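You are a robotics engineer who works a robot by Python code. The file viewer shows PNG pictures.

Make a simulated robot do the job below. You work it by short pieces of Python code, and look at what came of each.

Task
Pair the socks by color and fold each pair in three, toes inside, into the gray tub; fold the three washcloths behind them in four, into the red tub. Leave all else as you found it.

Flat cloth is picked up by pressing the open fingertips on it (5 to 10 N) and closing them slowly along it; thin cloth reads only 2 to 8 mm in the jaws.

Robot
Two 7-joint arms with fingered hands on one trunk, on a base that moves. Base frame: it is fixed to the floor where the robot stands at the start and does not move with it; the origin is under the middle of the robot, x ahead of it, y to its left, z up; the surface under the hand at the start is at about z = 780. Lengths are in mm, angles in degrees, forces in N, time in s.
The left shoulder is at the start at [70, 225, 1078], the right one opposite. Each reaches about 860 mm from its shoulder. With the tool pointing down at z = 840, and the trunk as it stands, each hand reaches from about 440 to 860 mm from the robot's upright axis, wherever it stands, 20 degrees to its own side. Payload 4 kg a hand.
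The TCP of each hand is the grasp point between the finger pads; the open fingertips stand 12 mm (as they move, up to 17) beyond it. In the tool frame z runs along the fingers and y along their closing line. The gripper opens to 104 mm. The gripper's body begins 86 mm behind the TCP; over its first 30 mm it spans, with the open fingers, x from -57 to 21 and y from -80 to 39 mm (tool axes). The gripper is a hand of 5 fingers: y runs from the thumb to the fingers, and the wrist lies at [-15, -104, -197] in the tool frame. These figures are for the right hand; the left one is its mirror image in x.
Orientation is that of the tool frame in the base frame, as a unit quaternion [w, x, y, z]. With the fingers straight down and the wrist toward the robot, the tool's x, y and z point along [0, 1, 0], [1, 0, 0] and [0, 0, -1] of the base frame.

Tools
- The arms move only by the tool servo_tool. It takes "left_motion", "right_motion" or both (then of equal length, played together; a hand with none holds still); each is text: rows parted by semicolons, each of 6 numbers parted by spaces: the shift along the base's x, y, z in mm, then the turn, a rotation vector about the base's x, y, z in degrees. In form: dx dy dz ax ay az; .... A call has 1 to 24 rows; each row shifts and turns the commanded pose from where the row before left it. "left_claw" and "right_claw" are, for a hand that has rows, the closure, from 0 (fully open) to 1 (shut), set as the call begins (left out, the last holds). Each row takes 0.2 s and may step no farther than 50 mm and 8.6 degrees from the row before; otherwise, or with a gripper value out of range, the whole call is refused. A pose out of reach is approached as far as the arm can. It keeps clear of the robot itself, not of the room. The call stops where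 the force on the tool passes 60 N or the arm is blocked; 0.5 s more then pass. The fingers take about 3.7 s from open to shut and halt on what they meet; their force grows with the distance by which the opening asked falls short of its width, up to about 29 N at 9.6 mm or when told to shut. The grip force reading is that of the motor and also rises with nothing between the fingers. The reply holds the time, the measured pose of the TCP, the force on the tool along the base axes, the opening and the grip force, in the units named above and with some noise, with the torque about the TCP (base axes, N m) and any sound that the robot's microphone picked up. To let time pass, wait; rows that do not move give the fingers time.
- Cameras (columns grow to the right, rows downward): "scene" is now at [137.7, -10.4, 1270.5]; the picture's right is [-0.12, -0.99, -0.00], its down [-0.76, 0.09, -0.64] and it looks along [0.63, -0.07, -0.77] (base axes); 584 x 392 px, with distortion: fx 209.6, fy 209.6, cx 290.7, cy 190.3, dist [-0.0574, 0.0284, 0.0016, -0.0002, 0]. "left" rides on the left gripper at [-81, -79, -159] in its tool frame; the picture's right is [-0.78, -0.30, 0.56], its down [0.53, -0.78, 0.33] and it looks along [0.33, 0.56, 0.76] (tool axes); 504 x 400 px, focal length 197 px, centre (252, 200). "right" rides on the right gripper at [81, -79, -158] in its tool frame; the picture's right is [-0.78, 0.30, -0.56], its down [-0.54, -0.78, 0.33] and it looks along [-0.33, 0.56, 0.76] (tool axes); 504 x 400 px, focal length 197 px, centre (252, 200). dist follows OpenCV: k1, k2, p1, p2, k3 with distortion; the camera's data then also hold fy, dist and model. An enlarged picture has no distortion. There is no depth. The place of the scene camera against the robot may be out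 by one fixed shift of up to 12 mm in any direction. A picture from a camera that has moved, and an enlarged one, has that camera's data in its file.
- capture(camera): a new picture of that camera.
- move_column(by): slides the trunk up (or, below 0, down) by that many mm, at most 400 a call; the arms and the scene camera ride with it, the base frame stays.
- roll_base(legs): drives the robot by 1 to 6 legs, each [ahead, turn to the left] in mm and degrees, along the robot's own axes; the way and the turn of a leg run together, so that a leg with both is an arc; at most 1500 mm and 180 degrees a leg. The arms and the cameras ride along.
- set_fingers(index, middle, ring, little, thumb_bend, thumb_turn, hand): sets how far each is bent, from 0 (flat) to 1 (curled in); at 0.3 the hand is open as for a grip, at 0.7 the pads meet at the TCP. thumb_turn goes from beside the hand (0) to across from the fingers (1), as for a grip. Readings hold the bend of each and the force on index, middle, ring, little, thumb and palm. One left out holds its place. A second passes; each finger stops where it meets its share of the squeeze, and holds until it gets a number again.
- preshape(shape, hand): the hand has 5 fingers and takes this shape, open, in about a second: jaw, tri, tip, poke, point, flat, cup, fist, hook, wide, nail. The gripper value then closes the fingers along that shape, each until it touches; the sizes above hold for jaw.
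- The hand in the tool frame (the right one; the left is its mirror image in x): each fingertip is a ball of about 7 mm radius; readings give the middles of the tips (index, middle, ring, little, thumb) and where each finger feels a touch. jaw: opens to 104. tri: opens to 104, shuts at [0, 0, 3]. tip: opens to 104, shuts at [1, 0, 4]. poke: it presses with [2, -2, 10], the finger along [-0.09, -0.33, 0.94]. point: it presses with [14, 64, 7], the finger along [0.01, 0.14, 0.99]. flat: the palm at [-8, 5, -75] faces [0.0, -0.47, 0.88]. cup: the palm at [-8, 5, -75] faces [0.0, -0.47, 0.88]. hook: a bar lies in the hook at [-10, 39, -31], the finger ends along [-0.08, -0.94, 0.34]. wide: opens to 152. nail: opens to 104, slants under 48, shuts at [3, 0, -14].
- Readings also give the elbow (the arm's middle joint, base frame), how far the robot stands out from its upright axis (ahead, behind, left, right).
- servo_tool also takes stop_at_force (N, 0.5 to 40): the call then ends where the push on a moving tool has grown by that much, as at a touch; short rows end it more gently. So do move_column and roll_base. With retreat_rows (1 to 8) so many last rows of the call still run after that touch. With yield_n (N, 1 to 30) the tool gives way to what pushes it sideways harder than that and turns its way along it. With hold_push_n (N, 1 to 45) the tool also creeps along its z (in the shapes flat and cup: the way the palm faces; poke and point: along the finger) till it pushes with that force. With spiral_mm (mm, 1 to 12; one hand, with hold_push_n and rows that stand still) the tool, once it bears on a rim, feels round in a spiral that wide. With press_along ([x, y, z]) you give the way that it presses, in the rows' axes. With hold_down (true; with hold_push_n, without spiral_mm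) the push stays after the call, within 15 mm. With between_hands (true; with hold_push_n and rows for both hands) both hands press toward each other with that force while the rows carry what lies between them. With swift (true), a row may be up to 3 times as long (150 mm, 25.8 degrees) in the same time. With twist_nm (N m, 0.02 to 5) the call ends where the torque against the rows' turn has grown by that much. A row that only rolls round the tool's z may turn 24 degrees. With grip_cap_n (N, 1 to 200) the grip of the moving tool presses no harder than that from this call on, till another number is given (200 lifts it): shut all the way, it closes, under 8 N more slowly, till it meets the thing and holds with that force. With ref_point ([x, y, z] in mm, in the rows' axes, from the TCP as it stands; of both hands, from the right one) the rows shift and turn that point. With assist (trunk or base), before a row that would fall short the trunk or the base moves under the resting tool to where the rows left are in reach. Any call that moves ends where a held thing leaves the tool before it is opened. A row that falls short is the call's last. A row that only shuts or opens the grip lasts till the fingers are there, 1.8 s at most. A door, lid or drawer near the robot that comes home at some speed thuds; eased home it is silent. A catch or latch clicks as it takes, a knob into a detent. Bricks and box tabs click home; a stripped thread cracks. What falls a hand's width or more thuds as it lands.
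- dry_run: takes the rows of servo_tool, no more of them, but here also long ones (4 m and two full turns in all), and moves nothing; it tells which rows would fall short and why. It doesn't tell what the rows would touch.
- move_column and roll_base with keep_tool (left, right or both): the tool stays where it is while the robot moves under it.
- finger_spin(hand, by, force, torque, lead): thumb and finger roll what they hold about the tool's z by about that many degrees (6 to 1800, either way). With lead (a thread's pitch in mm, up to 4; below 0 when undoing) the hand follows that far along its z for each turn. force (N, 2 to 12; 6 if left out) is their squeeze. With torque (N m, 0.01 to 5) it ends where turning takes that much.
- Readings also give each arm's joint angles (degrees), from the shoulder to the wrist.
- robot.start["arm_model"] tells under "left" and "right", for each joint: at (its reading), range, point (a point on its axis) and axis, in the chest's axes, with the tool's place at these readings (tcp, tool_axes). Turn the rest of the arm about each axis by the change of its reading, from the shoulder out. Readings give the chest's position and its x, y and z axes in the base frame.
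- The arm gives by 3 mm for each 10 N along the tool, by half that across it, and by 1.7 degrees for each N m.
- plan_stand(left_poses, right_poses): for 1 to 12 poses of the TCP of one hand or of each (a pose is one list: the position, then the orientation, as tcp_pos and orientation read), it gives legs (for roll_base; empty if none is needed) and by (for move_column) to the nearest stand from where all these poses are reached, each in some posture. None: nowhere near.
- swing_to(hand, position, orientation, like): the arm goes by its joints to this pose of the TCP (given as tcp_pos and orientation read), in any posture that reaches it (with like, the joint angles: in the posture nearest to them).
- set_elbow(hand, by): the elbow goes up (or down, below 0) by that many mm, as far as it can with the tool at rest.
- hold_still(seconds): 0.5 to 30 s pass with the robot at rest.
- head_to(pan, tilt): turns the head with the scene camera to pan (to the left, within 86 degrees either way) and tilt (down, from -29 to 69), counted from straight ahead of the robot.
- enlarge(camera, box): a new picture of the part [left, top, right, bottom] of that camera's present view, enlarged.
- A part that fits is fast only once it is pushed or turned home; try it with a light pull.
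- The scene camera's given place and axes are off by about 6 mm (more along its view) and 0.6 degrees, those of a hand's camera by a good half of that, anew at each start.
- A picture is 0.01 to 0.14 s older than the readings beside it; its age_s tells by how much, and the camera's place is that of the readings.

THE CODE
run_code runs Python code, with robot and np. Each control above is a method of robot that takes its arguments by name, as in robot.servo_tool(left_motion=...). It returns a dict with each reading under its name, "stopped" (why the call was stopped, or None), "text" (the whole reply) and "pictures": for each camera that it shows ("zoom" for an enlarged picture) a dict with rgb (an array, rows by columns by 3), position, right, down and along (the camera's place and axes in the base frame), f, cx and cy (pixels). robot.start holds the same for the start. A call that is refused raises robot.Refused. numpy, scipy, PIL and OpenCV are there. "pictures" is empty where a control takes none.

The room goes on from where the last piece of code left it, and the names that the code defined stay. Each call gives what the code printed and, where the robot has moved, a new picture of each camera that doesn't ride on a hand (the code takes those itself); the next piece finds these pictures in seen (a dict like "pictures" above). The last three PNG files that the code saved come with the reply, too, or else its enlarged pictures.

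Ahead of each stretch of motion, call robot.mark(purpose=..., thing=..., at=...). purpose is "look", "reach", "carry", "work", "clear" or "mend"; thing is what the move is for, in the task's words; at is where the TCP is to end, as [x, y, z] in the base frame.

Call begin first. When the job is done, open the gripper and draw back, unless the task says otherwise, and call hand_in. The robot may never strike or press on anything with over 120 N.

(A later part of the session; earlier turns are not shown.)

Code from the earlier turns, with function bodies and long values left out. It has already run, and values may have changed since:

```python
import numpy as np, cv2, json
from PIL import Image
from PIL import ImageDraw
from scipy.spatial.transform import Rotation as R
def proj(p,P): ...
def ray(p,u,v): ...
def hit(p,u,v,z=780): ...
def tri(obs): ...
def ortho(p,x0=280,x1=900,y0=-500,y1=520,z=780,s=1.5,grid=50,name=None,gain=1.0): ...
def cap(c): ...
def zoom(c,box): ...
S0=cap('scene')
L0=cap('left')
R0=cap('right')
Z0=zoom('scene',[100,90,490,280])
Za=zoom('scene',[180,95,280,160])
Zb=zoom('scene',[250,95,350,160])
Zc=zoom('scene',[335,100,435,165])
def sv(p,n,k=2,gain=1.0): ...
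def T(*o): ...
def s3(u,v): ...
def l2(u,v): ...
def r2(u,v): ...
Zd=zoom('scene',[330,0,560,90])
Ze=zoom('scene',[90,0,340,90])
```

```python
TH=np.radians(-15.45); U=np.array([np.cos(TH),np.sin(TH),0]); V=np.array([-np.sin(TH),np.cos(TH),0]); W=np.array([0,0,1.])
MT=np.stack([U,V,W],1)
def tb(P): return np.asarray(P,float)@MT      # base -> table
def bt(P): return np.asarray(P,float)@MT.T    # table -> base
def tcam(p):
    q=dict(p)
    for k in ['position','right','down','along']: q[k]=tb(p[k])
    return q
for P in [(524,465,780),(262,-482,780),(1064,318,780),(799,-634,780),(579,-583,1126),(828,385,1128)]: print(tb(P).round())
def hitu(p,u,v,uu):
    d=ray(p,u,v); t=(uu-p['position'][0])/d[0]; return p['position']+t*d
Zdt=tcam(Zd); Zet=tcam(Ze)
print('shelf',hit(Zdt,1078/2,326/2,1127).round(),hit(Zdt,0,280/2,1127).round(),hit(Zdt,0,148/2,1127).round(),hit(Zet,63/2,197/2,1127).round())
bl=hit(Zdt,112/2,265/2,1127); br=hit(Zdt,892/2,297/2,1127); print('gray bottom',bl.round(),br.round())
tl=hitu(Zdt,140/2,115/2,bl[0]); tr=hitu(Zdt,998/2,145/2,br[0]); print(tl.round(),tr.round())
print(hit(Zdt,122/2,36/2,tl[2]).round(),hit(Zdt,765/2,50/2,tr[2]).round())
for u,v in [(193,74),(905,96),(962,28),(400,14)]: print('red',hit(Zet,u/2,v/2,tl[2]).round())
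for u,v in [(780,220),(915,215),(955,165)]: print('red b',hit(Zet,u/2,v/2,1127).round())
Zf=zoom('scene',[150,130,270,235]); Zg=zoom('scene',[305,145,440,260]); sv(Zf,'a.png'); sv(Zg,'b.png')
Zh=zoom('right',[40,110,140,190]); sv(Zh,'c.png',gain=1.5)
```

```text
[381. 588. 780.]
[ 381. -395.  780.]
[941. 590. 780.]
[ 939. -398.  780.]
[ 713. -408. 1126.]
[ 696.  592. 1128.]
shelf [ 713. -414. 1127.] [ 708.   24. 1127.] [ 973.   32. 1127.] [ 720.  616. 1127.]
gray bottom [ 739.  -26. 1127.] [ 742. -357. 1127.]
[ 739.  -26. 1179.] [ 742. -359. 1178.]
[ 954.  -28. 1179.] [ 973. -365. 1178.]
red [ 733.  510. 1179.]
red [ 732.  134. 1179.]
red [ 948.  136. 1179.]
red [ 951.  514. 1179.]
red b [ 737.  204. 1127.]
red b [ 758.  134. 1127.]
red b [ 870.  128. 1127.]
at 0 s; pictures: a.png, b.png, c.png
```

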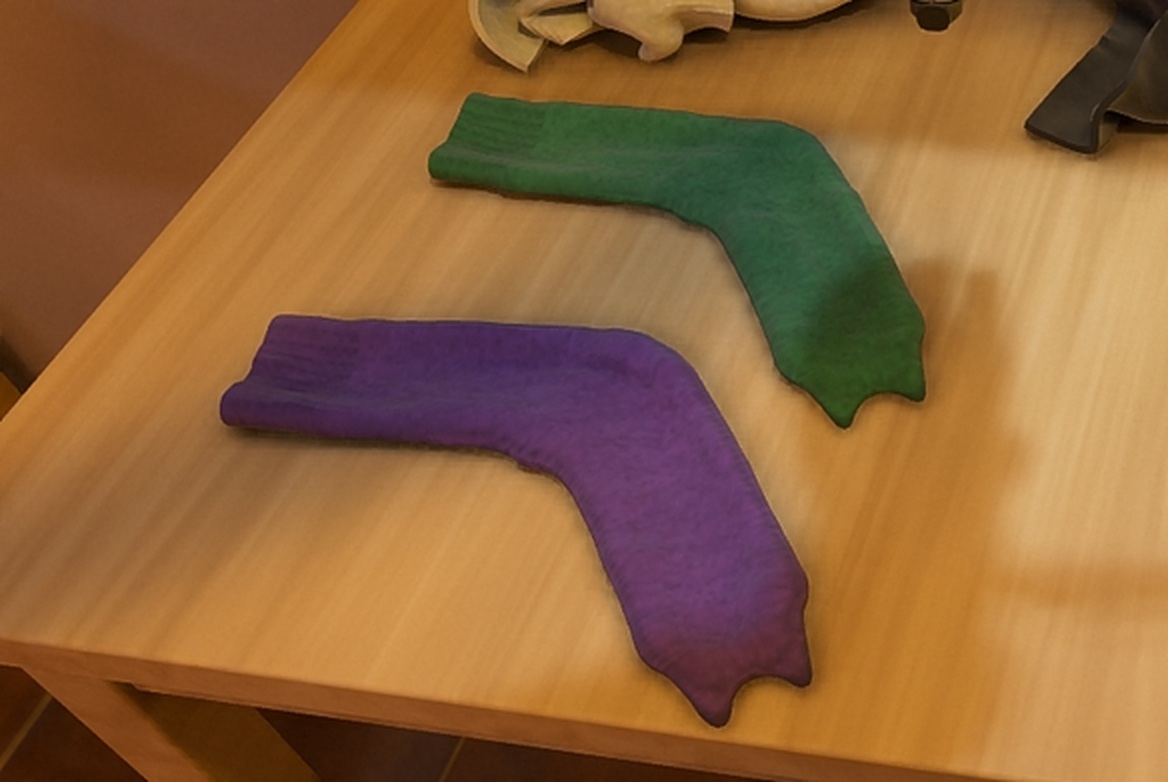

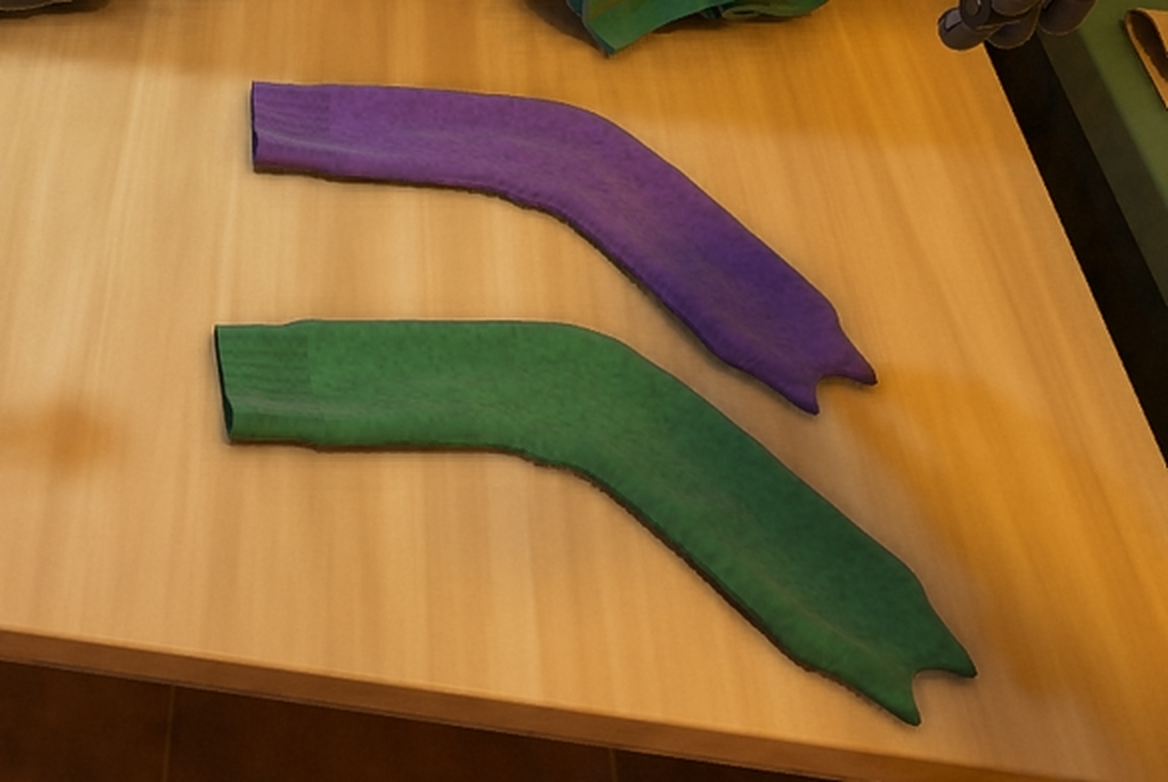

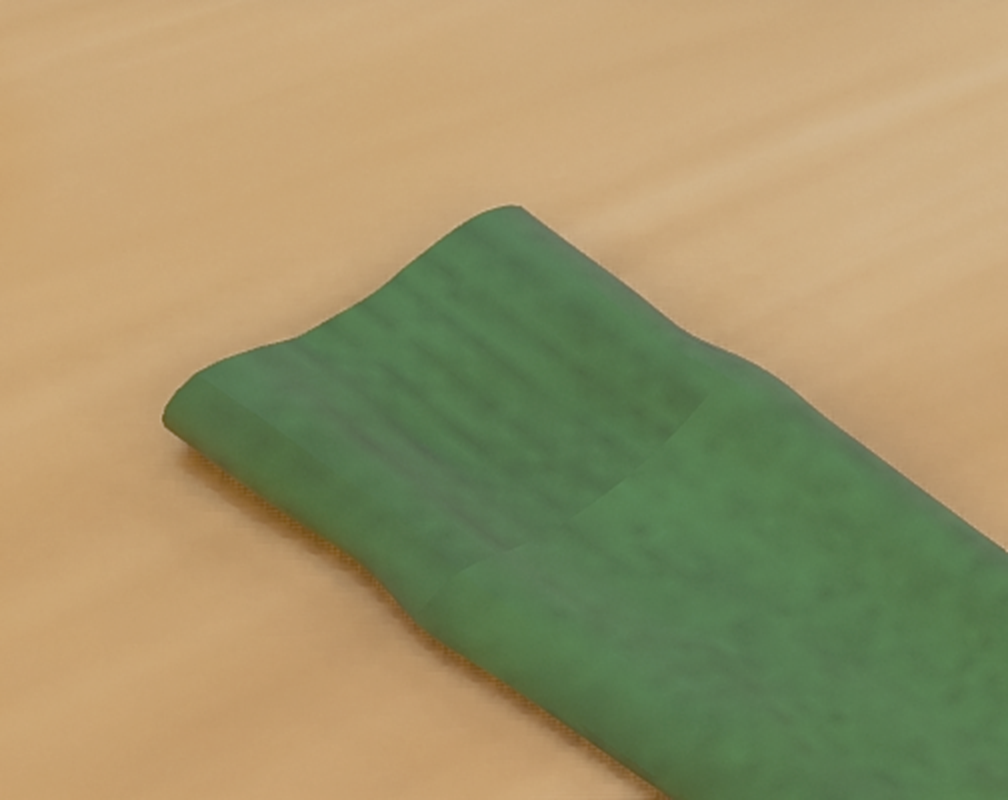

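```python
Z0=zoom('scene',[100,90,490,280])
ortho(tcam(Z0),360,980,-420,610,z=784,name='a.png')
AM=robot.start['arm_model']
def fk(hand,q,full=False):
    m=AM[hand]; Rm=np.eye(3); t=np.zeros(3); pts=[]; axs=[]
    for i in range(7):
        p=np.array(m['point'][i]); a=np.array(m['axis'][i]); a=a/np.linalg.norm(a)
        pts.append(Rm@p+t); axs.append(Rm@a)
        Ri=R.from_rotvec(a*np.radians(q[i]-m['at'][i])).as_matrix()
        t=Rm@(p-Ri@p)+t; Rm=Rm@Ri
    P=Rm@np.array(m['tcp'])+t; A=Rm@np.array(m['tool_axes']).T
    return (P,A,np.array(pts),np.array(axs)) if full else (P,A)
for h in ['left','right']:
    P,A,pts,axs=fk(h,AM[h]['at'],True); print(h,P,A.round(2)); print(((pts-P)@A).round(0)); print((axs@A).round(2))
    print(np.linalg.norm(pts[3]-pts[1]),np.linalg.norm(pts[5]-pts[3]))
print(robot.start['text'])
```

```text
left [589.9  20.5 -65.5] [[-0.  1. -0.]
 [ 1.  0. -0.]
 [-0. -0. -1.]]
[[ 135. -520.  -65.]
 [ 205. -520.  -65.]
 [ 236. -426.  -70.]
 [ 290. -201.  -89.]
 [ 206. -157. -124.]
 [  15. -104. -197.]
 [  15.  -71. -153.]]
[[-1.   -0.    0.  ]
 [-0.   -0.05 -1.  ]
 [-0.31 -0.95  0.05]
 [-0.32  0.15  0.94]
 [ 0.9  -0.25  0.35]
 [-0.41 -0.73  0.55]
 [-0.   -0.6  -0.8 ]]
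330.71443875343573 310.6602806925919
right [ 412.4 -366.2 -104.4] [[ 0.  1.  0.]
 [ 1. -0. -0.]
 [-0.  0. -1.]]
[[ 211. -343. -105.]
 [ 141. -343. -105.]
 [  61. -359. -161.]
 [-129. -377. -292.]
 [-102. -283. -268.]
 [ -15. -104. -197.]
 [ -15.  -71. -153.]]
[[-1.    0.    0.  ]
 [-0.   -0.96  0.28]
 [-0.81 -0.16 -0.56]
 [ 0.57  0.05 -0.82]
 [ 0.42  0.85  0.34]
 [-0.75  0.53 -0.4 ]
 [-0.    0.6   0.8 ]]
330.5984119744074 310.60041854447013
clock: 0.0
left_tcp_pos: [590.2, 20.3, 1011.8]
left_orientation: [-0.001, 0.707, 0.708, -0.001]
left_ft_force: [0.0, 0.0, 0.0]
left_wrist_torque: [0.0, 0.0, 0.0]
left_grip_width: 103.7
left_grip_force: 0.2
left_shape: jaw
left_bend: [0.3, 0.3, 0.3, 0.3, 0.3, 0.97]
left_finger forces: [0.1, 0.0, 0.1, 0.0, 0.0, 0.1]
left_fingertips: [[-6.0, 58.5, 3.3], [11.1, 59.1, 4.5], [27.4, 59.4, -0.3], [42.2, 57.6, -19.1], [-0.1, -58.6, 2.3]]
left_joint angles: [93.0, 18.1, -70.6, 91.5, 57.8, -97.2, 65.8]
left_elbow: [389.0, 310.0, 1101.0]
right_tcp_pos: [412.7, -366.4, 972.9]
right_orientation: [0.0, 0.708, 0.706, 0.0]
right_ft_force: [0.0, 0.0, 0.0]
right_wrist_torque: [0.0, 0.0, 0.0]
right_grip_width: 103.7
right_grip_force: 0.0
right_shape: jaw
right_bend: [0.3, 0.3, 0.3, 0.3, 0.3, 0.97]
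right_finger forces: [0.0, 0.1, 0.0, 0.0, 0.0, 0.1]
right_fingertips: [[5.6, 57.9, 3.3], [-10.8, 59.5, 4.0], [-28.4, 59.0, -0.6], [-43.5, 56.3, -18.6], [0.2, -58.9, 1.8]]
right_joint angles: [16.3, 126.1, -16.3, 131.6, 94.1, -39.0, 41.3]
right_elbow: [35.0, -495.0, 1265.0]
trunk travel left (down, up): [-573.0, 367.0]
robot x, y, heading: [3.3, -3.2, 0.1]
stands out: [670.0, 270.0, 380.0, 580.0]
chest position: [0.2, -0.1, 1077.6]
chest axes: [[1.0, 0.0, -0.0001], [0.0, 1.0, 0.0001], [0.0001, -0.0001, 1.0]]
head pan, tilt: [-6.7, 50.3]
at 0 s; pictures: a.png
```

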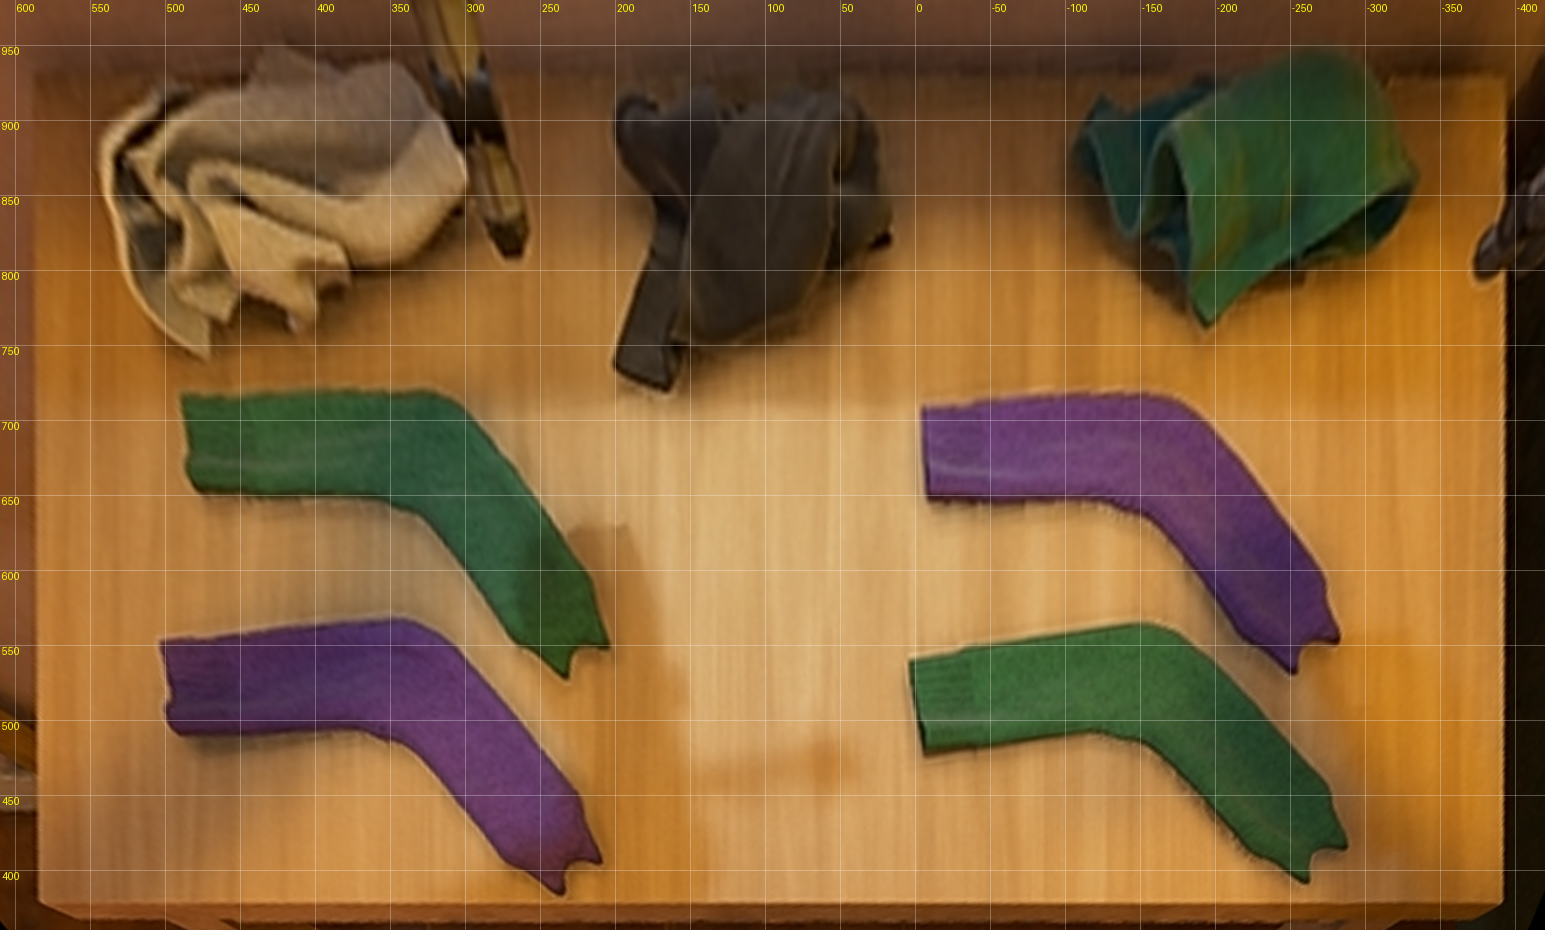

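```python
from scipy.optimize import least_squares
D0=np.array([[0,1,0],[1,0,0],[0,0,-1.]])
def rot(yaw=0,pitch=0,roll=0):
    return (R.from_euler('z',yaw,degrees=True)*R.from_euler('y',-pitch,degrees=True)*R.from_euler('x',roll,degrees=True)).as_matrix()@D0
def ik(hand,P,A,q0=None,n=6):
    m=AM[hand]; lo,hi=np.array(m['range']).T; mid=(lo+hi)/2; hr=(hi-lo)/2
    best=None; rng=np.random.default_rng(0)
    for i in range(n):
        q=np.array(q0 if (q0 is not None and i==0) else (m['at'] if i<2 else mid+hr*rng.uniform(-.6,.6,7)),float)
        def f(q):
            p,a=fk(hand,q)
            return np.r_[p-P,200*R.from_matrix(a@A.T).as_rotvec(),1.5*((q-mid)/hr)**4]
        s=least_squares(f,np.clip(q,lo+1,hi-1),bounds=(lo,hi),max_nfev=60)
        if best is None or s.cost<best.cost: best=s
    q=best.x; return q,np.linalg.norm(best.fun[:6]),np.min(np.minimum(q-lo,hi-q))
tests=[('left',(683,460,792),0,0),('left',(683,460,792),-45,0),('left',(522,470,792),-84,0),('right',(565,238,792),38,0),('right',(415,240,792),42,0),('right',(420,-255,792),42,0),('left',(510,-25,792),-84,0),('left',(680,-30,792),-90,0),
('right',(520,-110,820),54,-50),('left',(470,-200,830),-110,-50),('right',(840,-200,1145),0,15),('left',(840,420,1145),0,15),('left',(430,140,792),-45,0),('left',(700,140,792),-45,0),('left',(760,470,792),0,0),('left',(550,140,1100),-20,40)]
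for du,dz in [(50,150),(100,150)]:
    print(du,dz)
    for h,P,y,p in tests:
        q,e,mg=ik(h,np.array(P)-[du,10,1078+dz],rot(y,p),n=3); print(h,P,y,p,'err',round(e,1),'margin',round(mg),q.round())
print('bench foot',tb(hit(*s3(1160,1030),0)).round(),'table feet',tb(hit(*s3(1105,925),0)).round(),tb(hit(*s3(632,848),0)).round(),'base front',hit(*s3(875,968),200).round())
```

```text
50 150
left (683, 460, 792) 0 0 err 0.0 margin 60 [ 44.  51. -56.  62.  63. -38.   8.]
left (683, 460, 792) -45 0 err 0.0 margin 22 [ 53.  35. -26.  24.  80. -66. -80.]
left (522, 470, 792) -84 0 err 0.0 margin 46 [ 54.  63. -81.  57. -51.  69.  72.]
right (565, 238, 792) 38 0 err 0.0 margin 10 [ 55. -13. -87.  57.  30. -52.  44.]
right (415, 240, 792) 42 0 err 0.0 margin 15 [ 41.  -8. -88.  85.  12. -69.  52.]
right (420, -255, 792) 42 0 err 0.0 margin 24 [  9.  74. -50. 120.  47. -29.   8.]
left (510, -25, 792) -84 0 err 0.0 margin 45 [ 46.  22. -72.  89.  67. -54. -29.]
left (680, -30, 792) -90 0 err 1.3 margin 7 [ 67. -10. -81.   9. -67.  61.  93.]
right (520, -110, 820) 54 -50 err 0.0 margin 32 [  74.   18. -102.   76.   80.  -83.    7.]
left (470, -200, 830) -110 -50 err 48.3 margin 0 [ 61. -23. -90.  58.  55. -87. -29.]
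right (840, -200, 1145) 0 15 err 0.0 margin 51 [ 90.  28. -74.  60.  54. -60.  35.]
left (840, 420, 1145) 0 15 err 0.0 margin 42 [ 86.  38. -58.  44.  64. -56.   2.]
left (430, 140, 792) -45 0 err 0.0 margin 22 [ 23.  53. -63. 122.  30. -49.  23.]
left (700, 140, 792) -45 0 err 0.0 margin 48 [ 50.  25. -59.  62.  67. -47. -21.]
left (760, 470, 792) 0 0 err 0.0 margin 18 [ 59.  30. -46.  20.  71. -39. -25.]
left (550, 140, 1100) -20 40 err 0.0 margin 2 [ 46.  59. -53. 142.  10. -61.  64.]
100 150
left (683, 460, 792) 0 0 err 0.0 margin 69 [ 37.  60. -55.  75.  58. -36.  18.]
left (683, 460, 792) -45 0 err 0.0 margin 49 [ 36.  46. -27.  51.  87. -64. -68.]
left (522, 470, 792) -84 0 err 0.0 margin 51 [ 45.  72. -75.  70. -52.  64.  73.]
right (565, 238, 792) 38 0 err 0.0 margin 13 [ 51. -10. -87.  69.  23. -59.  50.]
right (415, 240, 792) 42 0 err 0.0 margin 15 [ 34.  -8. -88.  91.   5. -75.  53.]
right (420, -255, 792) 42 0 err 0.0 margin 17 [  7.  81. -57. 127.  29. -24.  27.]
left (510, -25, 792) -84 0 err 0.0 margin 45 [ 41.  25. -71.  99.  59. -56. -22.]
left (680, -30, 792) -90 0 err 0.0 margin 30 [ 58.   7. -73.  49.  91. -57. -63.]
right (520, -110, 820) 54 -50 err 0.0 margin 32 [  74.   22. -104.   88.   78.  -83.   16.]
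left (470, -200, 830) -110 -50 err 43.4 margin 0 [ 57. -23. -90.  64.  52. -91. -23.]
right (840, -200, 1145) 0 15 err 0.0 margin 50 [ 90.  36. -75.  77.  52. -65.  44.]
left (840, 420, 1145) 0 15 err 0.0 margin 57 [ 84.  50. -63.  65.  66. -58.  13.]
left (430, 140, 792) -45 0 err 0.0 margin 15 [ 15.  56. -61. 129.  21. -50.  27.]
left (700, 140, 792) -45 0 err 0.0 margin 55 [ 46.  32. -61.  77.  61. -47. -10.]
left (760, 470, 792) 0 0 err 0.0 margin 48 [ 49.  46. -55.  50.  68. -38.  -2.]
left (550, 140, 1100) -20 40 err 35.8 margin 0 [ 18.  41. -19. 144.  25. -64.  32.]
bench foot [ 274. -435.    0.] table feet [ 420. -355.    0.] [418. 545.   0.] base front [270. -29. 200.]
at 0 s; pictures: none, as the robot has not moved
```

```python
ST={'r':robot.start}
def upd(r):
    ST['r']=r; return r
def pose(h):
    r=ST['r']; q=r[h+'_orientation']
    return tb(r[h+'_tcp_pos']), MT.T@R.from_quat([q[1],q[2],q[3],q[0]]).as_matrix()
def ypr(A):
    e=R.from_matrix(A@D0.T).as_euler('ZYX',degrees=True); return np.array([e[0],-e[1],e[2]])
def show(r=None,hs=('left','right')):
    r=r or ST['r']
    print('t',r['clock'],'stopped',r['stopped'])
    for h in hs:
        P,A=pose(h); print(' ',h,P.round(1),ypr(A).round(1),'F',tb(r[h+'_ft_force']).round(1),'w',r[h+'_grip_width'],'gf',r[h+'_grip_force'],'ff',r[h+'_finger forces'],'q',np.round(r[h+'_joint angles']).astype(int).tolist())
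def mark(purpose,thing,P): robot.mark(purpose=purpose,thing=thing,at=[round(float(x),1) for x in bt(P)])
mark('reach','green sock',pose('left')[0])
r=upd(robot.move_column(by=130,keep_tool='both')); show()
r=upd(robot.roll_base(legs=[[80,-15.5]],keep_tool='both')); show(); print(r['text'])
```

```text
t 2.6 stopped None
  left [ 563.5  176.5 1010.9] [15.5 -0.2  0. ] F [ 0.1 -0.4 -0.1] w 103.7 gf 0.0 ff [0.1, 0.0, 0.0, 0.0, 0.1, 0.0] q [81, 21, -78, 96, 47, -88, 72]
  right [ 495.7 -243.5  972. ] [15.3 -0.   0. ] F [-0.8  0.2  0.8] w 103.7 gf 0.0 ff [0.1, 0.0, 0.1, 0.1, 0.0, 0.0] q [4, 109, -24, 134, 54, -39, 63]
t 6.2 stopped None
  left [ 562.3  181.4 1011.5] [15.9 -0.2  0. ] F [-1.1 -1.4  0.1] w 103.7 gf 0.1 ff [0.0, 0.0, 0.1, 0.0, 0.0, 0.0] q [77, 46, -75, 128, 48, -101, 88]
  right [ 498.  -239.4  973.1] [15.6 -0.2 -0.2] F [ 1.6 -0.7  0.8] w 103.7 gf 0.0 ff [0.1, 0.0, 0.0, 0.0, 0.1, 0.1] q [-35, 113, 19, 139, 50, -43, 69]
clock: 6.2
left_tcp_pos: [590.3, 25.0, 1011.5]
left_orientation: [-0.001, 0.705, 0.71, -0.001]
left_ft_force: [-1.4, -1.1, 0.1]
left_wrist_torque: [0.06, -0.23, 0.15]
left_grip_width: 103.7
left_grip_force: 0.1
left_shape: jaw
left_bend: [0.3, 0.3, 0.3, 0.3, 0.3, 0.97]
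left_finger forces: [0.0, 0.0, 0.1, 0.0, 0.0, 0.0]
left_fingertips: [[-6.0, 58.5, 3.3], [11.1, 59.1, 4.5], [27.4, 59.4, -0.3], [42.2, 57.6, -19.1], [-0.1, -58.6, 2.3]]
left_joint angles: [76.7, 46.4, -74.7, 127.8, 48.5, -101.2, 88.2]
left_elbow: [492.0, 345.0, 1157.0]
right_tcp_pos: [416.2, -363.4, 973.1]
right_orientation: [0.0, 0.706, 0.708, -0.002]
right_ft_force: [1.4, -1.1, 0.8]
right_wrist_torque: [0.21, 0.22, -0.04]
right_grip_width: 103.7
right_grip_force: 0.0
right_shape: jaw
right_bend: [0.3, 0.3, 0.3, 0.3, 0.3, 0.97]
right_finger forces: [0.1, 0.0, 0.0, 0.0, 0.1, 0.1]
right_fingertips: [[5.6, 57.9, 3.3], [-10.8, 59.5, 4.0], [-28.4, 59.0, -0.6], [-43.5, 56.3, -18.6], [0.2, -58.9, 1.8]]
right_joint angles: [-35.4, 113.2, 19.2, 139.0, 50.4, -43.0, 68.8]
right_elbow: [101.0, -561.0, 1307.0]
trunk travel left (down, up): [-702.0, 238.0]
robot x, y, heading: [79.0, -11.3, -15.1]
stands out: [560.0, 270.0, 520.0, 600.0]
chest position: [79.5, -10.2, 1207.3]
chest axes: [[0.9656, -0.2599, -0.0001], [0.2599, 0.9656, -0.0001], [0.0001, 0.0001, 1.0]]
head pan, tilt: [-6.7, 50.3]
at 6 s; pictures: scene
```

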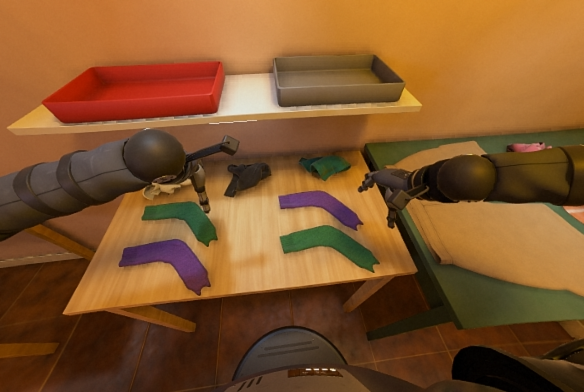

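```python
def zt(c,box): return tcam(zoom(c,box))
def boxfor(c,u0,u1,v0,v1,z=785,z1=None,p=None):
    p=p or tcam(cap(c))
    pts=np.array([[u,v,zz] for u in (u0,u1) for v in (v0,v1) for zz in (z,z1 or z)])
    uv=proj(p,pts); H,Wd=p['rgb'].shape[:2]
    return [float(max(0,np.nanmin(uv[:,0]))),float(max(0,np.nanmin(uv[:,1]))),float(min(Wd,np.nanmax(uv[:,0]))),float(min(H,np.nanmax(uv[:,1])))]
def look(u0,u1,v0,v1,z=785,c='scene',name='a.png',s=None,gain=1.0,grid=25,z1=None):
    p=zt(c,boxfor(c,u0,u1,v0,v1,z,z1))
    s=s or min(1200/(v1-v0),900/(u1-u0))
    if name: ortho(p,u0,u1,v0,v1,z,s=s,grid=grid,name=name,gain=gain)
    return p
ZL=look(370,740,180,530,z=786,name='a.png'); ZR=look(370,740,-320,30,z=786,name='b.png')
Zs=zt('scene',[0,40,430,150]); sv(Zs,'c.png',k=2.5)
```

```text
at 6 s; pictures: a.png, b.png, c.png
```

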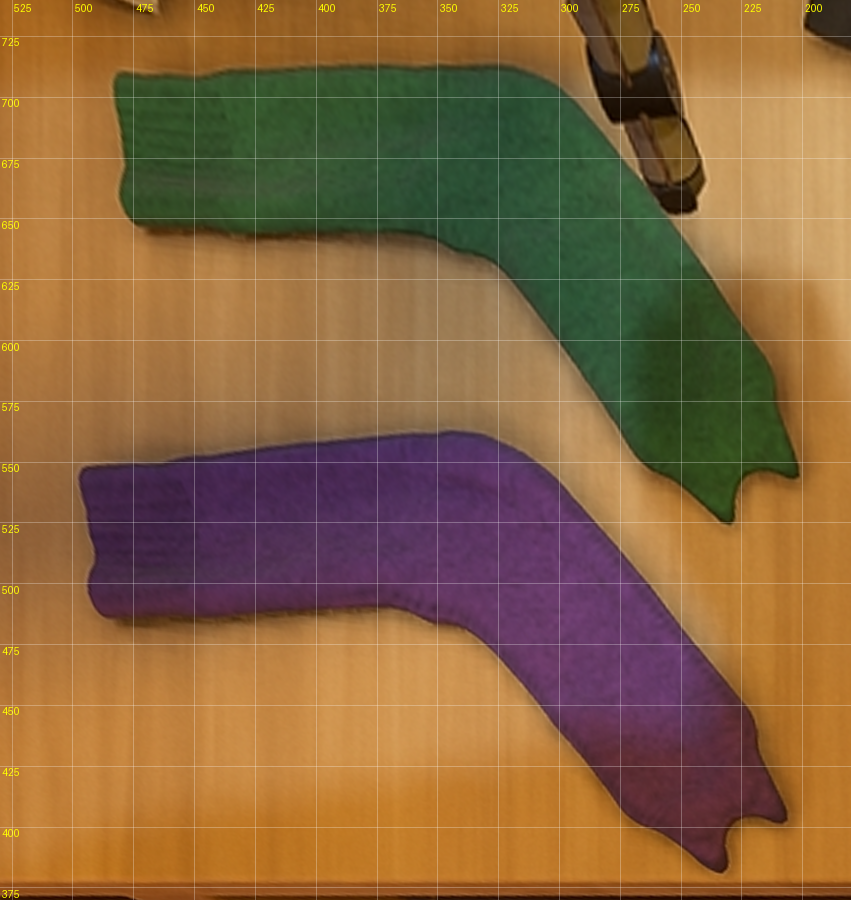

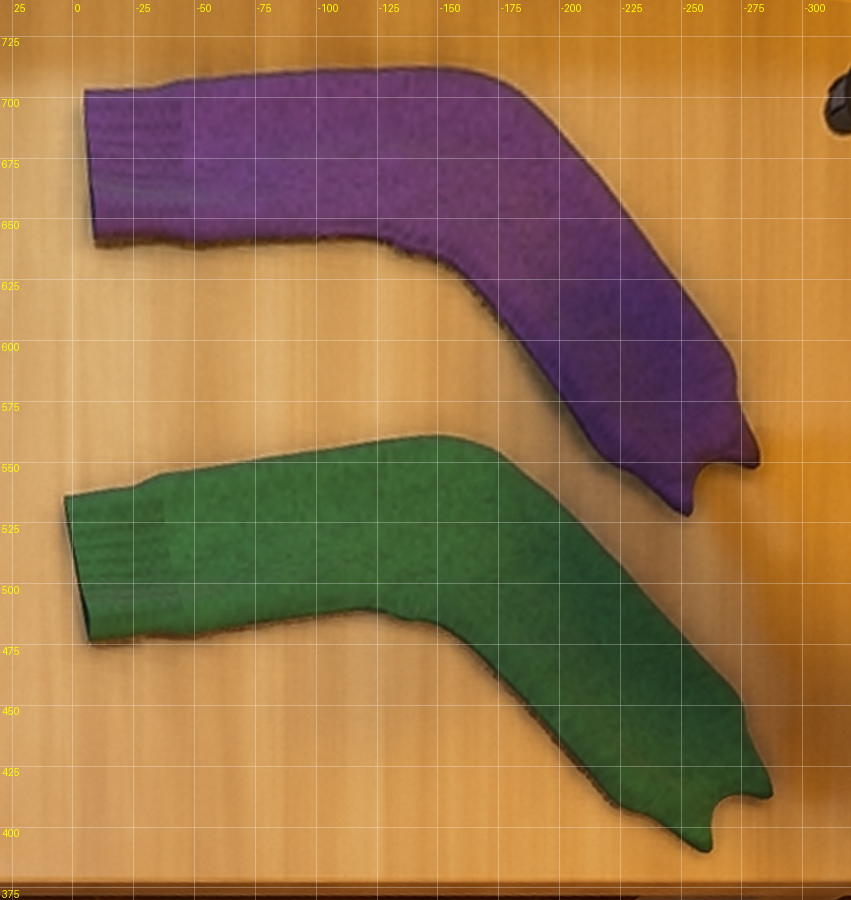

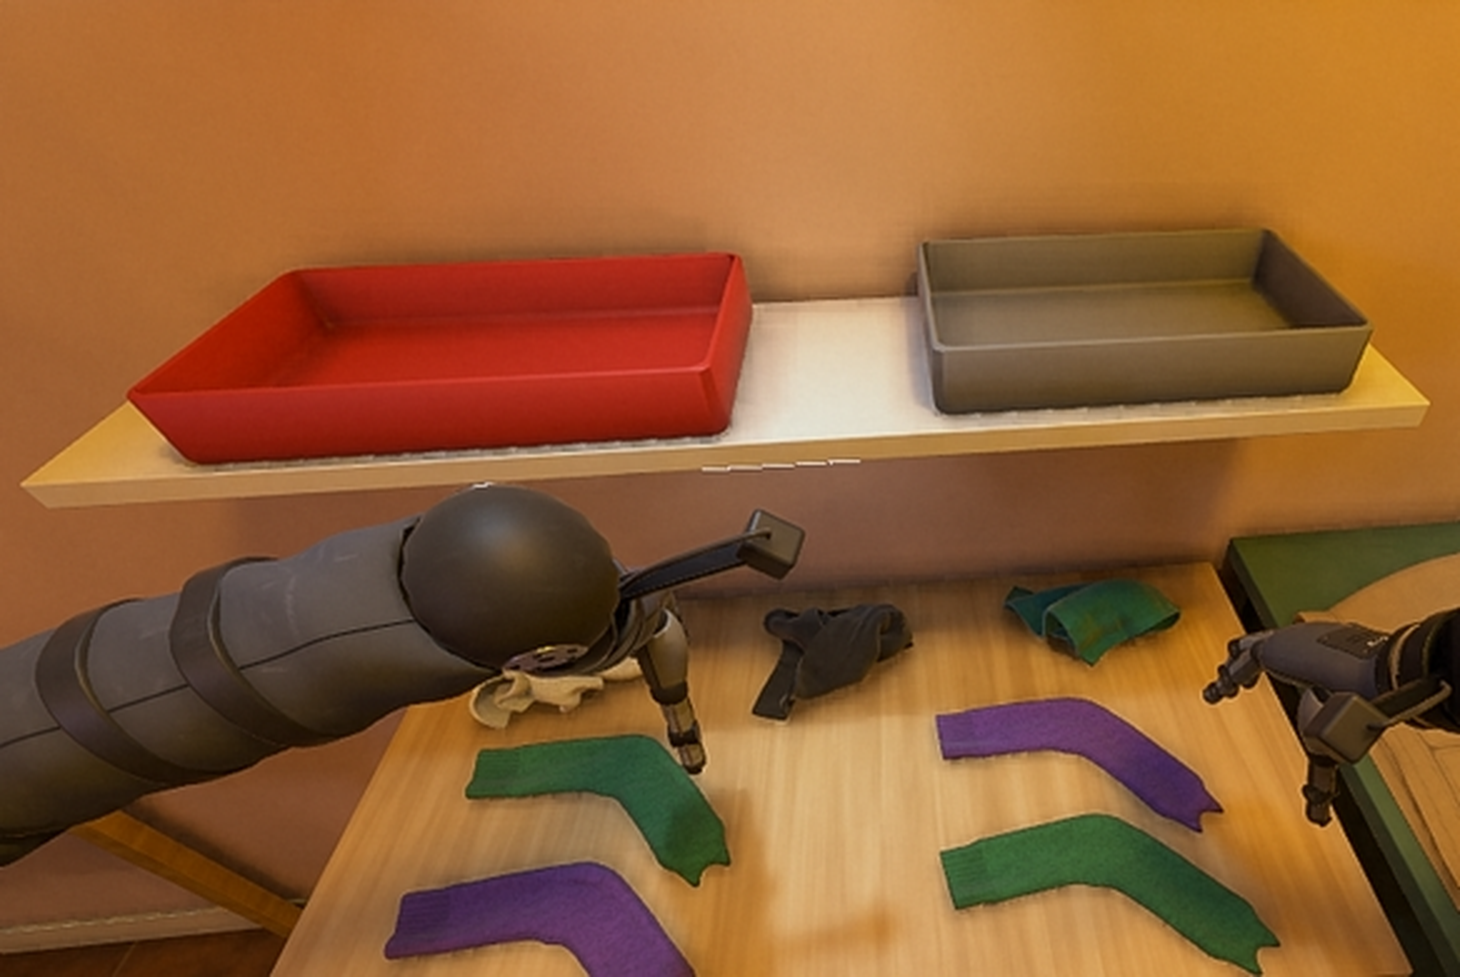

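```python
def k(p,u,v,kk=2): return (p,(u+.5)/kk-.5,(v+.5)/kk-.5)
print('gray'); 
T(k(Zdt,140,115),k(Zs,937,347,2.5));T(k(Zdt,998,145),k(Zs,1372,325,2.5));T(k(Zdt,122,36),k(Zs,920,242,2.5));T(k(Zdt,765,50),k(Zs,1268,229,2.5)); T(k(Zdt,892,297),k(Zs,1345,391,2.5))
print('red')
T(k(Zet,193,74),k(Zs,128,392,2.5));T(k(Zet,905,96),k(Zs,710,366,2.5));T(k(Zet,962,28),k(Zs,740,254,2.5));T(k(Zet,400,14),k(Zs,290,271,2.5))
print('shelf'); T(k(Zdt,1078,326),k(Zs,1429,402,2.5)); T(k(Zet,63,197),k(Zs,21,484,2.5)); T(k(Zdt,1033,380),k(Zs,1418,425,2.5))

from scipy.interpolate import PchipInterpolator
from scipy.spatial.transform import Slerp, RotationSpline
def wp(u,v,z,yaw=0,pitch=0,roll=0): return np.array([u,v,z,yaw,pitch,roll],float)
def cur(h):
    P,A=pose(h); return np.r_[P,ypr(A)]
def sample(paths,step=40,astep=7.5,n=None,ease=True,nmin=2):
    """paths: {hand:[wp,...]} (same count); the start is the present pose. Returns {hand: poses (n+1,6)}"""
    W_={h:np.array([cur(h)]+list(p)) for h,p in paths.items()}
    for h,w in W_.items():
        w[0,3]+=360*np.round((w[1,3]-w[0,3])/360)
    seg=None
    for h,w in W_.items():
        Rs=[R.from_matrix(rot(*x[3:])) for x in w]
        d=np.array([max(np.linalg.norm(w[i+1,:3]-w[i,:3])/step,np.degrees((Rs[i+1]*Rs[i].inv()).magnitude())/astep,1e-3) for i in range(len(w)-1)])
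        seg=d if seg is None else np.maximum(seg,d)
    t=np.r_[0,np.cumsum(seg)]
    N=n or max(nmin,int(np.ceil(t[-1]))+(1 if ease else 0))
    while True:
        wt=np.ones(N)
        if ease and N>=3: wt[0]=.6; wt[-1]=.5
        ts=np.r_[0,np.cumsum(wt)]/wt.sum()*t[-1]
        out={h:(PchipInterpolator(t,w,axis=0)(ts) if len(w)>2 else w[0]+np.outer(ts/t[-1],w[1]-w[0])) for h,w in W_.items()}
        ok=all(np.linalg.norm(x[:3])<49.5 and np.linalg.norm(x[3:])<8.5 for o in out.values() for x in torows(o))
        if ok: return out
        N+=1
def torows(o):
    rows=[]
    for a,b in zip(o[:-1],o[1:]):
        rv=R.from_matrix(rot(*b[3:])@rot(*a[3:]).T).as_rotvec(degrees=True)
        rows.append(np.r_[bt(b[:3]-a[:3]),bt(rv)])
    return rows
def txt(rows): return '; '.join(' '.join('%.2f'%x for x in r) for r in rows)
def dry(paths,**kw):
    o=sample(paths,**kw); rows={h:torows(x) for h,x in o.items()}
    n=len(next(iter(rows.values())))
    if n>24:
        idx=np.unique(np.round(np.linspace(0,n,25)).astype(int)); rows={h:torows(x[idx]) for h,x in o.items()}
    r=robot.dry_run(**{h+'_motion':txt(x) for h,x in rows.items()}); print(n,'rows:',r['text'][:1200]); return r
def go(paths,claw=None,step=40,astep=7.5,n=None,ease=True,quiet=False,**kw):
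    o=sample(paths,step,astep,n,ease); rows={h:torows(x) for h,x in o.items()}
    N=len(next(iter(rows.values())))
    for i in range(0,N,24):
        a={h+'_motion':txt(x[i:i+24]) for h,x in rows.items()}
        if claw and i==0: a.update({h+'_claw':float(c) for h,c in claw.items()})
        r=upd(robot.servo_tool(**a,**kw))
        if r['stopped']: break
    if not quiet: show(r,paths.keys())
    return r
def rel(rows,claw=None,quiet=False,**kw):
    a={h+'_motion':txt([np.r_[bt(x[:3]),bt(x[3:6]) if len(x)>3 else [0,0,0]] for x in rr]) for h,rr in rows.items()}
    if claw: a.update({h+'_claw':float(c) for h,c in claw.items()})
    r=upd(robot.servo_tool(**a,**kw))
    if not quiet: show(r,rows.keys())
    return r
def tips(h):
    P,A=pose(h); return P+np.array(ST['r'][h+'_fingertips'])@A.T
r=dry({'left':[wp(660,420,900,-40),wp(678,458,815,-60)],'right':[wp(520,0,940,30),wp(570,240,815,38)]})
r=dry({'left':[wp(660,420,900,-40),wp(678,458,795,-90)]})
```

```text
gray
[ 710.  -24. 1184.] [array([0.5, 0. ]), array([-0.2, -0. ])]
[ 715. -341. 1182.] [array([-1.1, -0. ]), array([0.4, 0. ])]
[ 914.  -24. 1184.] [array([-0. , -0.1]), array([0., 0.])]
[ 910. -335. 1185.] [array([ 0.7, -0.1]), array([-0.3,  0. ])]
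[ 713. -339. 1134.] [array([-0., -0.]), array([0., 0.])]
red
[ 703.  486. 1184.] [array([0.6, 0.2]), array([-0.5, -0.1])]
[ 697.  127. 1185.] [array([0.9, 0.3]), array([-0.6, -0.1])]
[ 900.  129. 1185.] [array([0.8, 0.2]), array([-0.5, -0.1])]
[ 899.  483. 1185.] [array([ 0.1, -0. ]), array([-0.1, -0. ])]
shelf
[ 694. -398. 1132.] [array([-0.8, -0. ]), array([0.3, 0. ])]
[ 687.  582. 1135.] [array([0.3, 0.1]), array([-0.3, -0. ])]
[ 694. -399. 1113.] [array([ 0.2, -0. ]), array([-0.,  0.])]
17 rows: right hand would fall short: row 8, 9, 10, 11, 12, 13, 14, 15, 16, 17 (row 8: joint 1, 2 at its end (1 is at the shoulder); short by 30.0 mm and 1.0 degrees; the last pose is in reach with the trunk moved by 100.0 mm; with assist the robot looks for a place from which the rows are in reach)
left fingertips at the last pose, as now bent (base frame): [[784.0, 203.0, 812.0], [801.0, 206.0, 811.0], [818.0, 210.0, 815.0], [831.0, 216.0, 834.0], [761.0, 318.0, 813.0]]
right fingertips at the last pose, as now bent (base frame): [[664.0, 107.0, 812.0], [672.0, 92.0, 811.0], [678.0, 76.0, 815.0], [682.0, 61.0, 834.0], [558.0, 57.0, 813.0]]
16 rows: left hand would fall short: row 14, 15, 16 (row 14: the arm is stretched; short by 4.0 mm and 2.0 degrees; the last pose is in reach with the trunk moved by -150.0 mm; with assist the robot looks for a place from which the rows are in reach)
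left fingertips at the last pose, as now bent (base frame): [[754.0, 207.0, 792.0], [770.0, 201.0, 791.0], [787.0, 196.0, 795.0], [802.0, 195.0, 814.0], [791.0, 318.0, 793.0]]
at 6 s; pictures: scene
```

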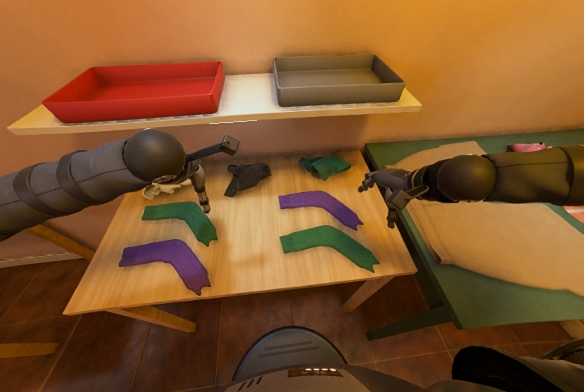

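```python
r=dry({'left':[wp(620,330,940,-10),wp(660,420,880,-40),wp(678,458,815,-70)],'right':[wp(580,-180,900,20),wp(580,50,860,30),wp(570,240,815,38)]})
r=dry({'left':[wp(620,330,940,-10),wp(660,420,880,-40),wp(678,458,815,-80)],'right':[wp(640,-200,880,20),wp(620,50,860,30),wp(570,240,815,38)]})
print(r.keys())
```

```text
17 rows: right hand would fall short: row 8, 9, 10, 11, 12, 13, 14, 15, 16, 17 (row 8: joint 1, 2 at its end (1 is at the shoulder); short by 38.0 mm and 2.0 degrees; the last pose is in reach with the trunk moved by 100.0 mm; with assist the robot looks for a place from which the rows are in reach)
left fingertips at the last pose, as now bent (base frame): [[774.0, 202.0, 813.0], [791.0, 203.0, 812.0], [808.0, 203.0, 816.0], [823.0, 207.0, 835.0], [771.0, 320.0, 814.0]]
right fingertips at the last pose, as now bent (base frame): [[665.0, 107.0, 812.0], [672.0, 92.0, 811.0], [678.0, 76.0, 815.0], [682.0, 62.0, 834.0], [559.0, 57.0, 813.0]]
19 rows: left hand would fall short: row 19 (row 19: the arm is stretched; short by 6.0 mm and 3.0 degrees; the last pose is in reach with the trunk moved by -50.0 mm; with assist the robot looks for a place from which the rows are in reach)
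right hand would fall short: row 7, 8, 9, 10, 11, 12, 13, 14, 15, 16, 17, 18, 19 (row 7: joint 1, 2 at its end (1 is at the shoulder); short by 7.0 mm and 0.0 degrees; the last pose is in reach with the trunk moved by 100.0 mm; with assist the robot looks for a place from which the rows are in reach)
left fingertips at the last pose, as now bent (base frame): [[764.0, 204.0, 812.0], [781.0, 201.0, 811.0], [798.0, 199.0, 815.0], [813.0, 200.0, 834.0], [781.0, 320.0, 813.0]]
right fingertips at the last pose, as now bent (base frame): [[664.0, 107.0, 812.0], [672.0, 92.0, 811.0], [678.0, 76.0, 815.0], [682.0, 62.0, 834.0], [559.0, 57.0, 813.0]]
dict_keys(['stopped', 'text', 'left hand would fall short', 'right hand would fall short', 'left fingertips at the last pose, as now bent (base frame)', 'right fingertips at the last pose, as now bent (base frame)', 'pictures'])
at 6 s; pictures: scene
```

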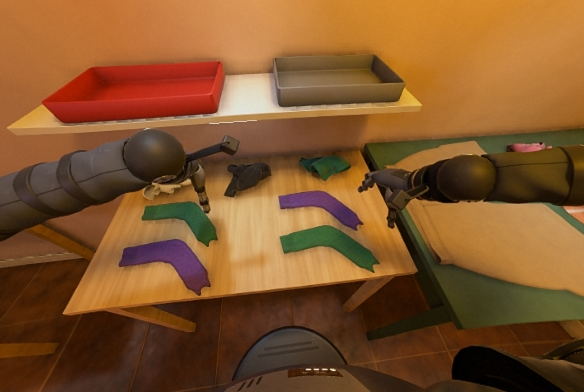

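```python
def chest():
    r=ST['r']; return tb(r['chest position']), MT.T@np.array(r['chest axes']).T
def ikt(h,w,q0=None,n=3):
    c,Cm=chest(); return ik(h,Cm.T@(w[:3]-c),Cm.T@rot(*w[3:]),q0,n)
def fkt(h,q):
    c,Cm=chest(); P,A,pts,axs=fk(h,q,True); return Cm@P+c,Cm@A,pts@Cm.T+c
def swing(h,w,like=None):
    q=R.from_matrix(MT@rot(*w[3:])).as_quat()
    a=dict(hand=h,position=bt(w[:3]).round(1).tolist(),orientation=[float(q[3]),float(q[0]),float(q[1]),float(q[2])])
    if like is not None: a['like']=[float(x) for x in like]
    r=upd(robot.swing_to(**a)); show(r,[h]); return r
wR=wp(560,200,865,36)
q1,e,m=ikt('right',wR,[50,-10,-87,69,23,-59,50],1); print(q1.round(),e,m)
q0=np.array(ST['r']['right_joint angles'])
for t in np.linspace(0,1,9):
    P,A,pts=fkt('right',q0+(q1-q0)*t); print(P.round(),ypr(A).round(),'elbow',pts[3].round(),'wrist',pts[5].round())
```

```text
[ 64.  -2. -87.  85.  34. -68.  56.] 0.003958985108290855 21.415795417885175
[ 498. -239.  973.] [16. -0. -0.] elbow [ 247. -513. 1307.] wrist [ 401. -281. 1171.]
[ 524. -315.  958.] [-1.  2.  4.] elbow [ 192. -539. 1248.] wrist [ 411. -342. 1149.]
[ 533. -344.  914.] [-12.   0.  11.] elbow [ 166. -541. 1170.] wrist [ 419. -373. 1105.]
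[ 545. -314.  859.] [-16.  -4.  17.] elbow [ 176. -521. 1090.] wrist [ 439. -361. 1050.]
[ 565. -229.  815.] [-12.  -9.  23.] elbow [ 217. -479. 1023.] wrist [ 472. -303. 1005.]
[ 582. -111.  800.] [ -3. -11.  26.] elbow [ 281. -420.  984.] wrist [ 508. -208.  988.]
[585.  13. 812.] [10. -9. 24.] elbow [ 351. -347.  981.] wrist [ 528.  -92. 1000.]
[574. 121. 837.] [23. -5. 15.] elbow [ 411. -265. 1011.] wrist [ 520.   25. 1031.]
[560. 200. 865.] [36.  0.  0.] elbow [ 448. -182. 1066.] wrist [ 484.  126. 1062.]
at 6 s; pictures: none, as the robot has not moved
```

```python
GL=wp(677,436,795,0)
mark('reach','green sock',GL[:3])
go({'left':[wp(630,360,930,5),wp(677,436,825,0)]},claw={'left':0.25})
ax=np.array([np.cos(np.radians(36)),np.sin(np.radians(36))]); lx=np.array([-ax[1],ax[0]])
g=np.array([535,216])+49*ax+5*lx; GR=wp(g[0],g[1],797,36); print(GR)
wR=wp(565,215,900,36)
q1,e,m=ikt('right',wR,[60,-5,-80,80,30,-60,50],1)
print(min(fkt('right',q0+(q1-q0)*t)[0][2] for t in np.linspace(0,1,20)))
mark('reach','green sock',GR[:3])
swing('right',wR,q1)
go({'right':[wp(g[0],g[1],822,36)]},claw={'right':0.6},step=25)
print(ST['r']['left_fingertips'],ST['r']['right_fingertips'])
sv(cap('left'),'a.png',gain=1.3); sv(cap('right'),'b.png',gain=1.3)
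p=zt('scene',[110,150,290,290]); sv(p,'c.png')
```

```text
t 8.7 stopped None
  left [677.1 436.4 825. ] [0.1 0.2 0. ] F [0.3 0.5 1. ] w 79.4 gf 0.0 ff [0.0, 0.1, 0.0, 0.1, 0.1, 0.1] q [59, 64, -79, 82, 60, -37, 30]
[571.70290646 248.84656233 797.          36.           0.
   0.        ]
824.6574394763088
t 13.0 stopped None
  right [565.4 216.  899.4] [36.  -0.  -0.2] F [ 0.6  0.4 -0.3] w 103.7 gf 0.0 ff [0.0, 0.1, 0.0, 0.0, 0.1, 0.1] q [69, -4, -86, 84, 38, -70, 56]
t 14.5 stopped None
  right [571.1 247.7 821.8] [36.  -0.1 -0.1] F [ 0.5  1.7 -1.2] w 38.4 gf 0.0 ff [0.0, 0.0, 0.0, 0.0, 0.1, 0.1] q [62, -11, -91, 69, 33, -60, 55]
[[-6.0, 45.1, 4.5], [11.2, 46.3, 4.3], [26.8, 46.8, -0.4], [42.2, 47.4, -13.9], [-0.8, -46.8, 2.7]] [[6.5, 24.7, 3.8], [-11.0, 28.4, 3.7], [-27.3, 29.0, 0.0], [-42.9, 30.6, -12.1], [-0.1, -23.7, 1.5]]
at 14 s; pictures: scene, a.png, b.png, c.png
```

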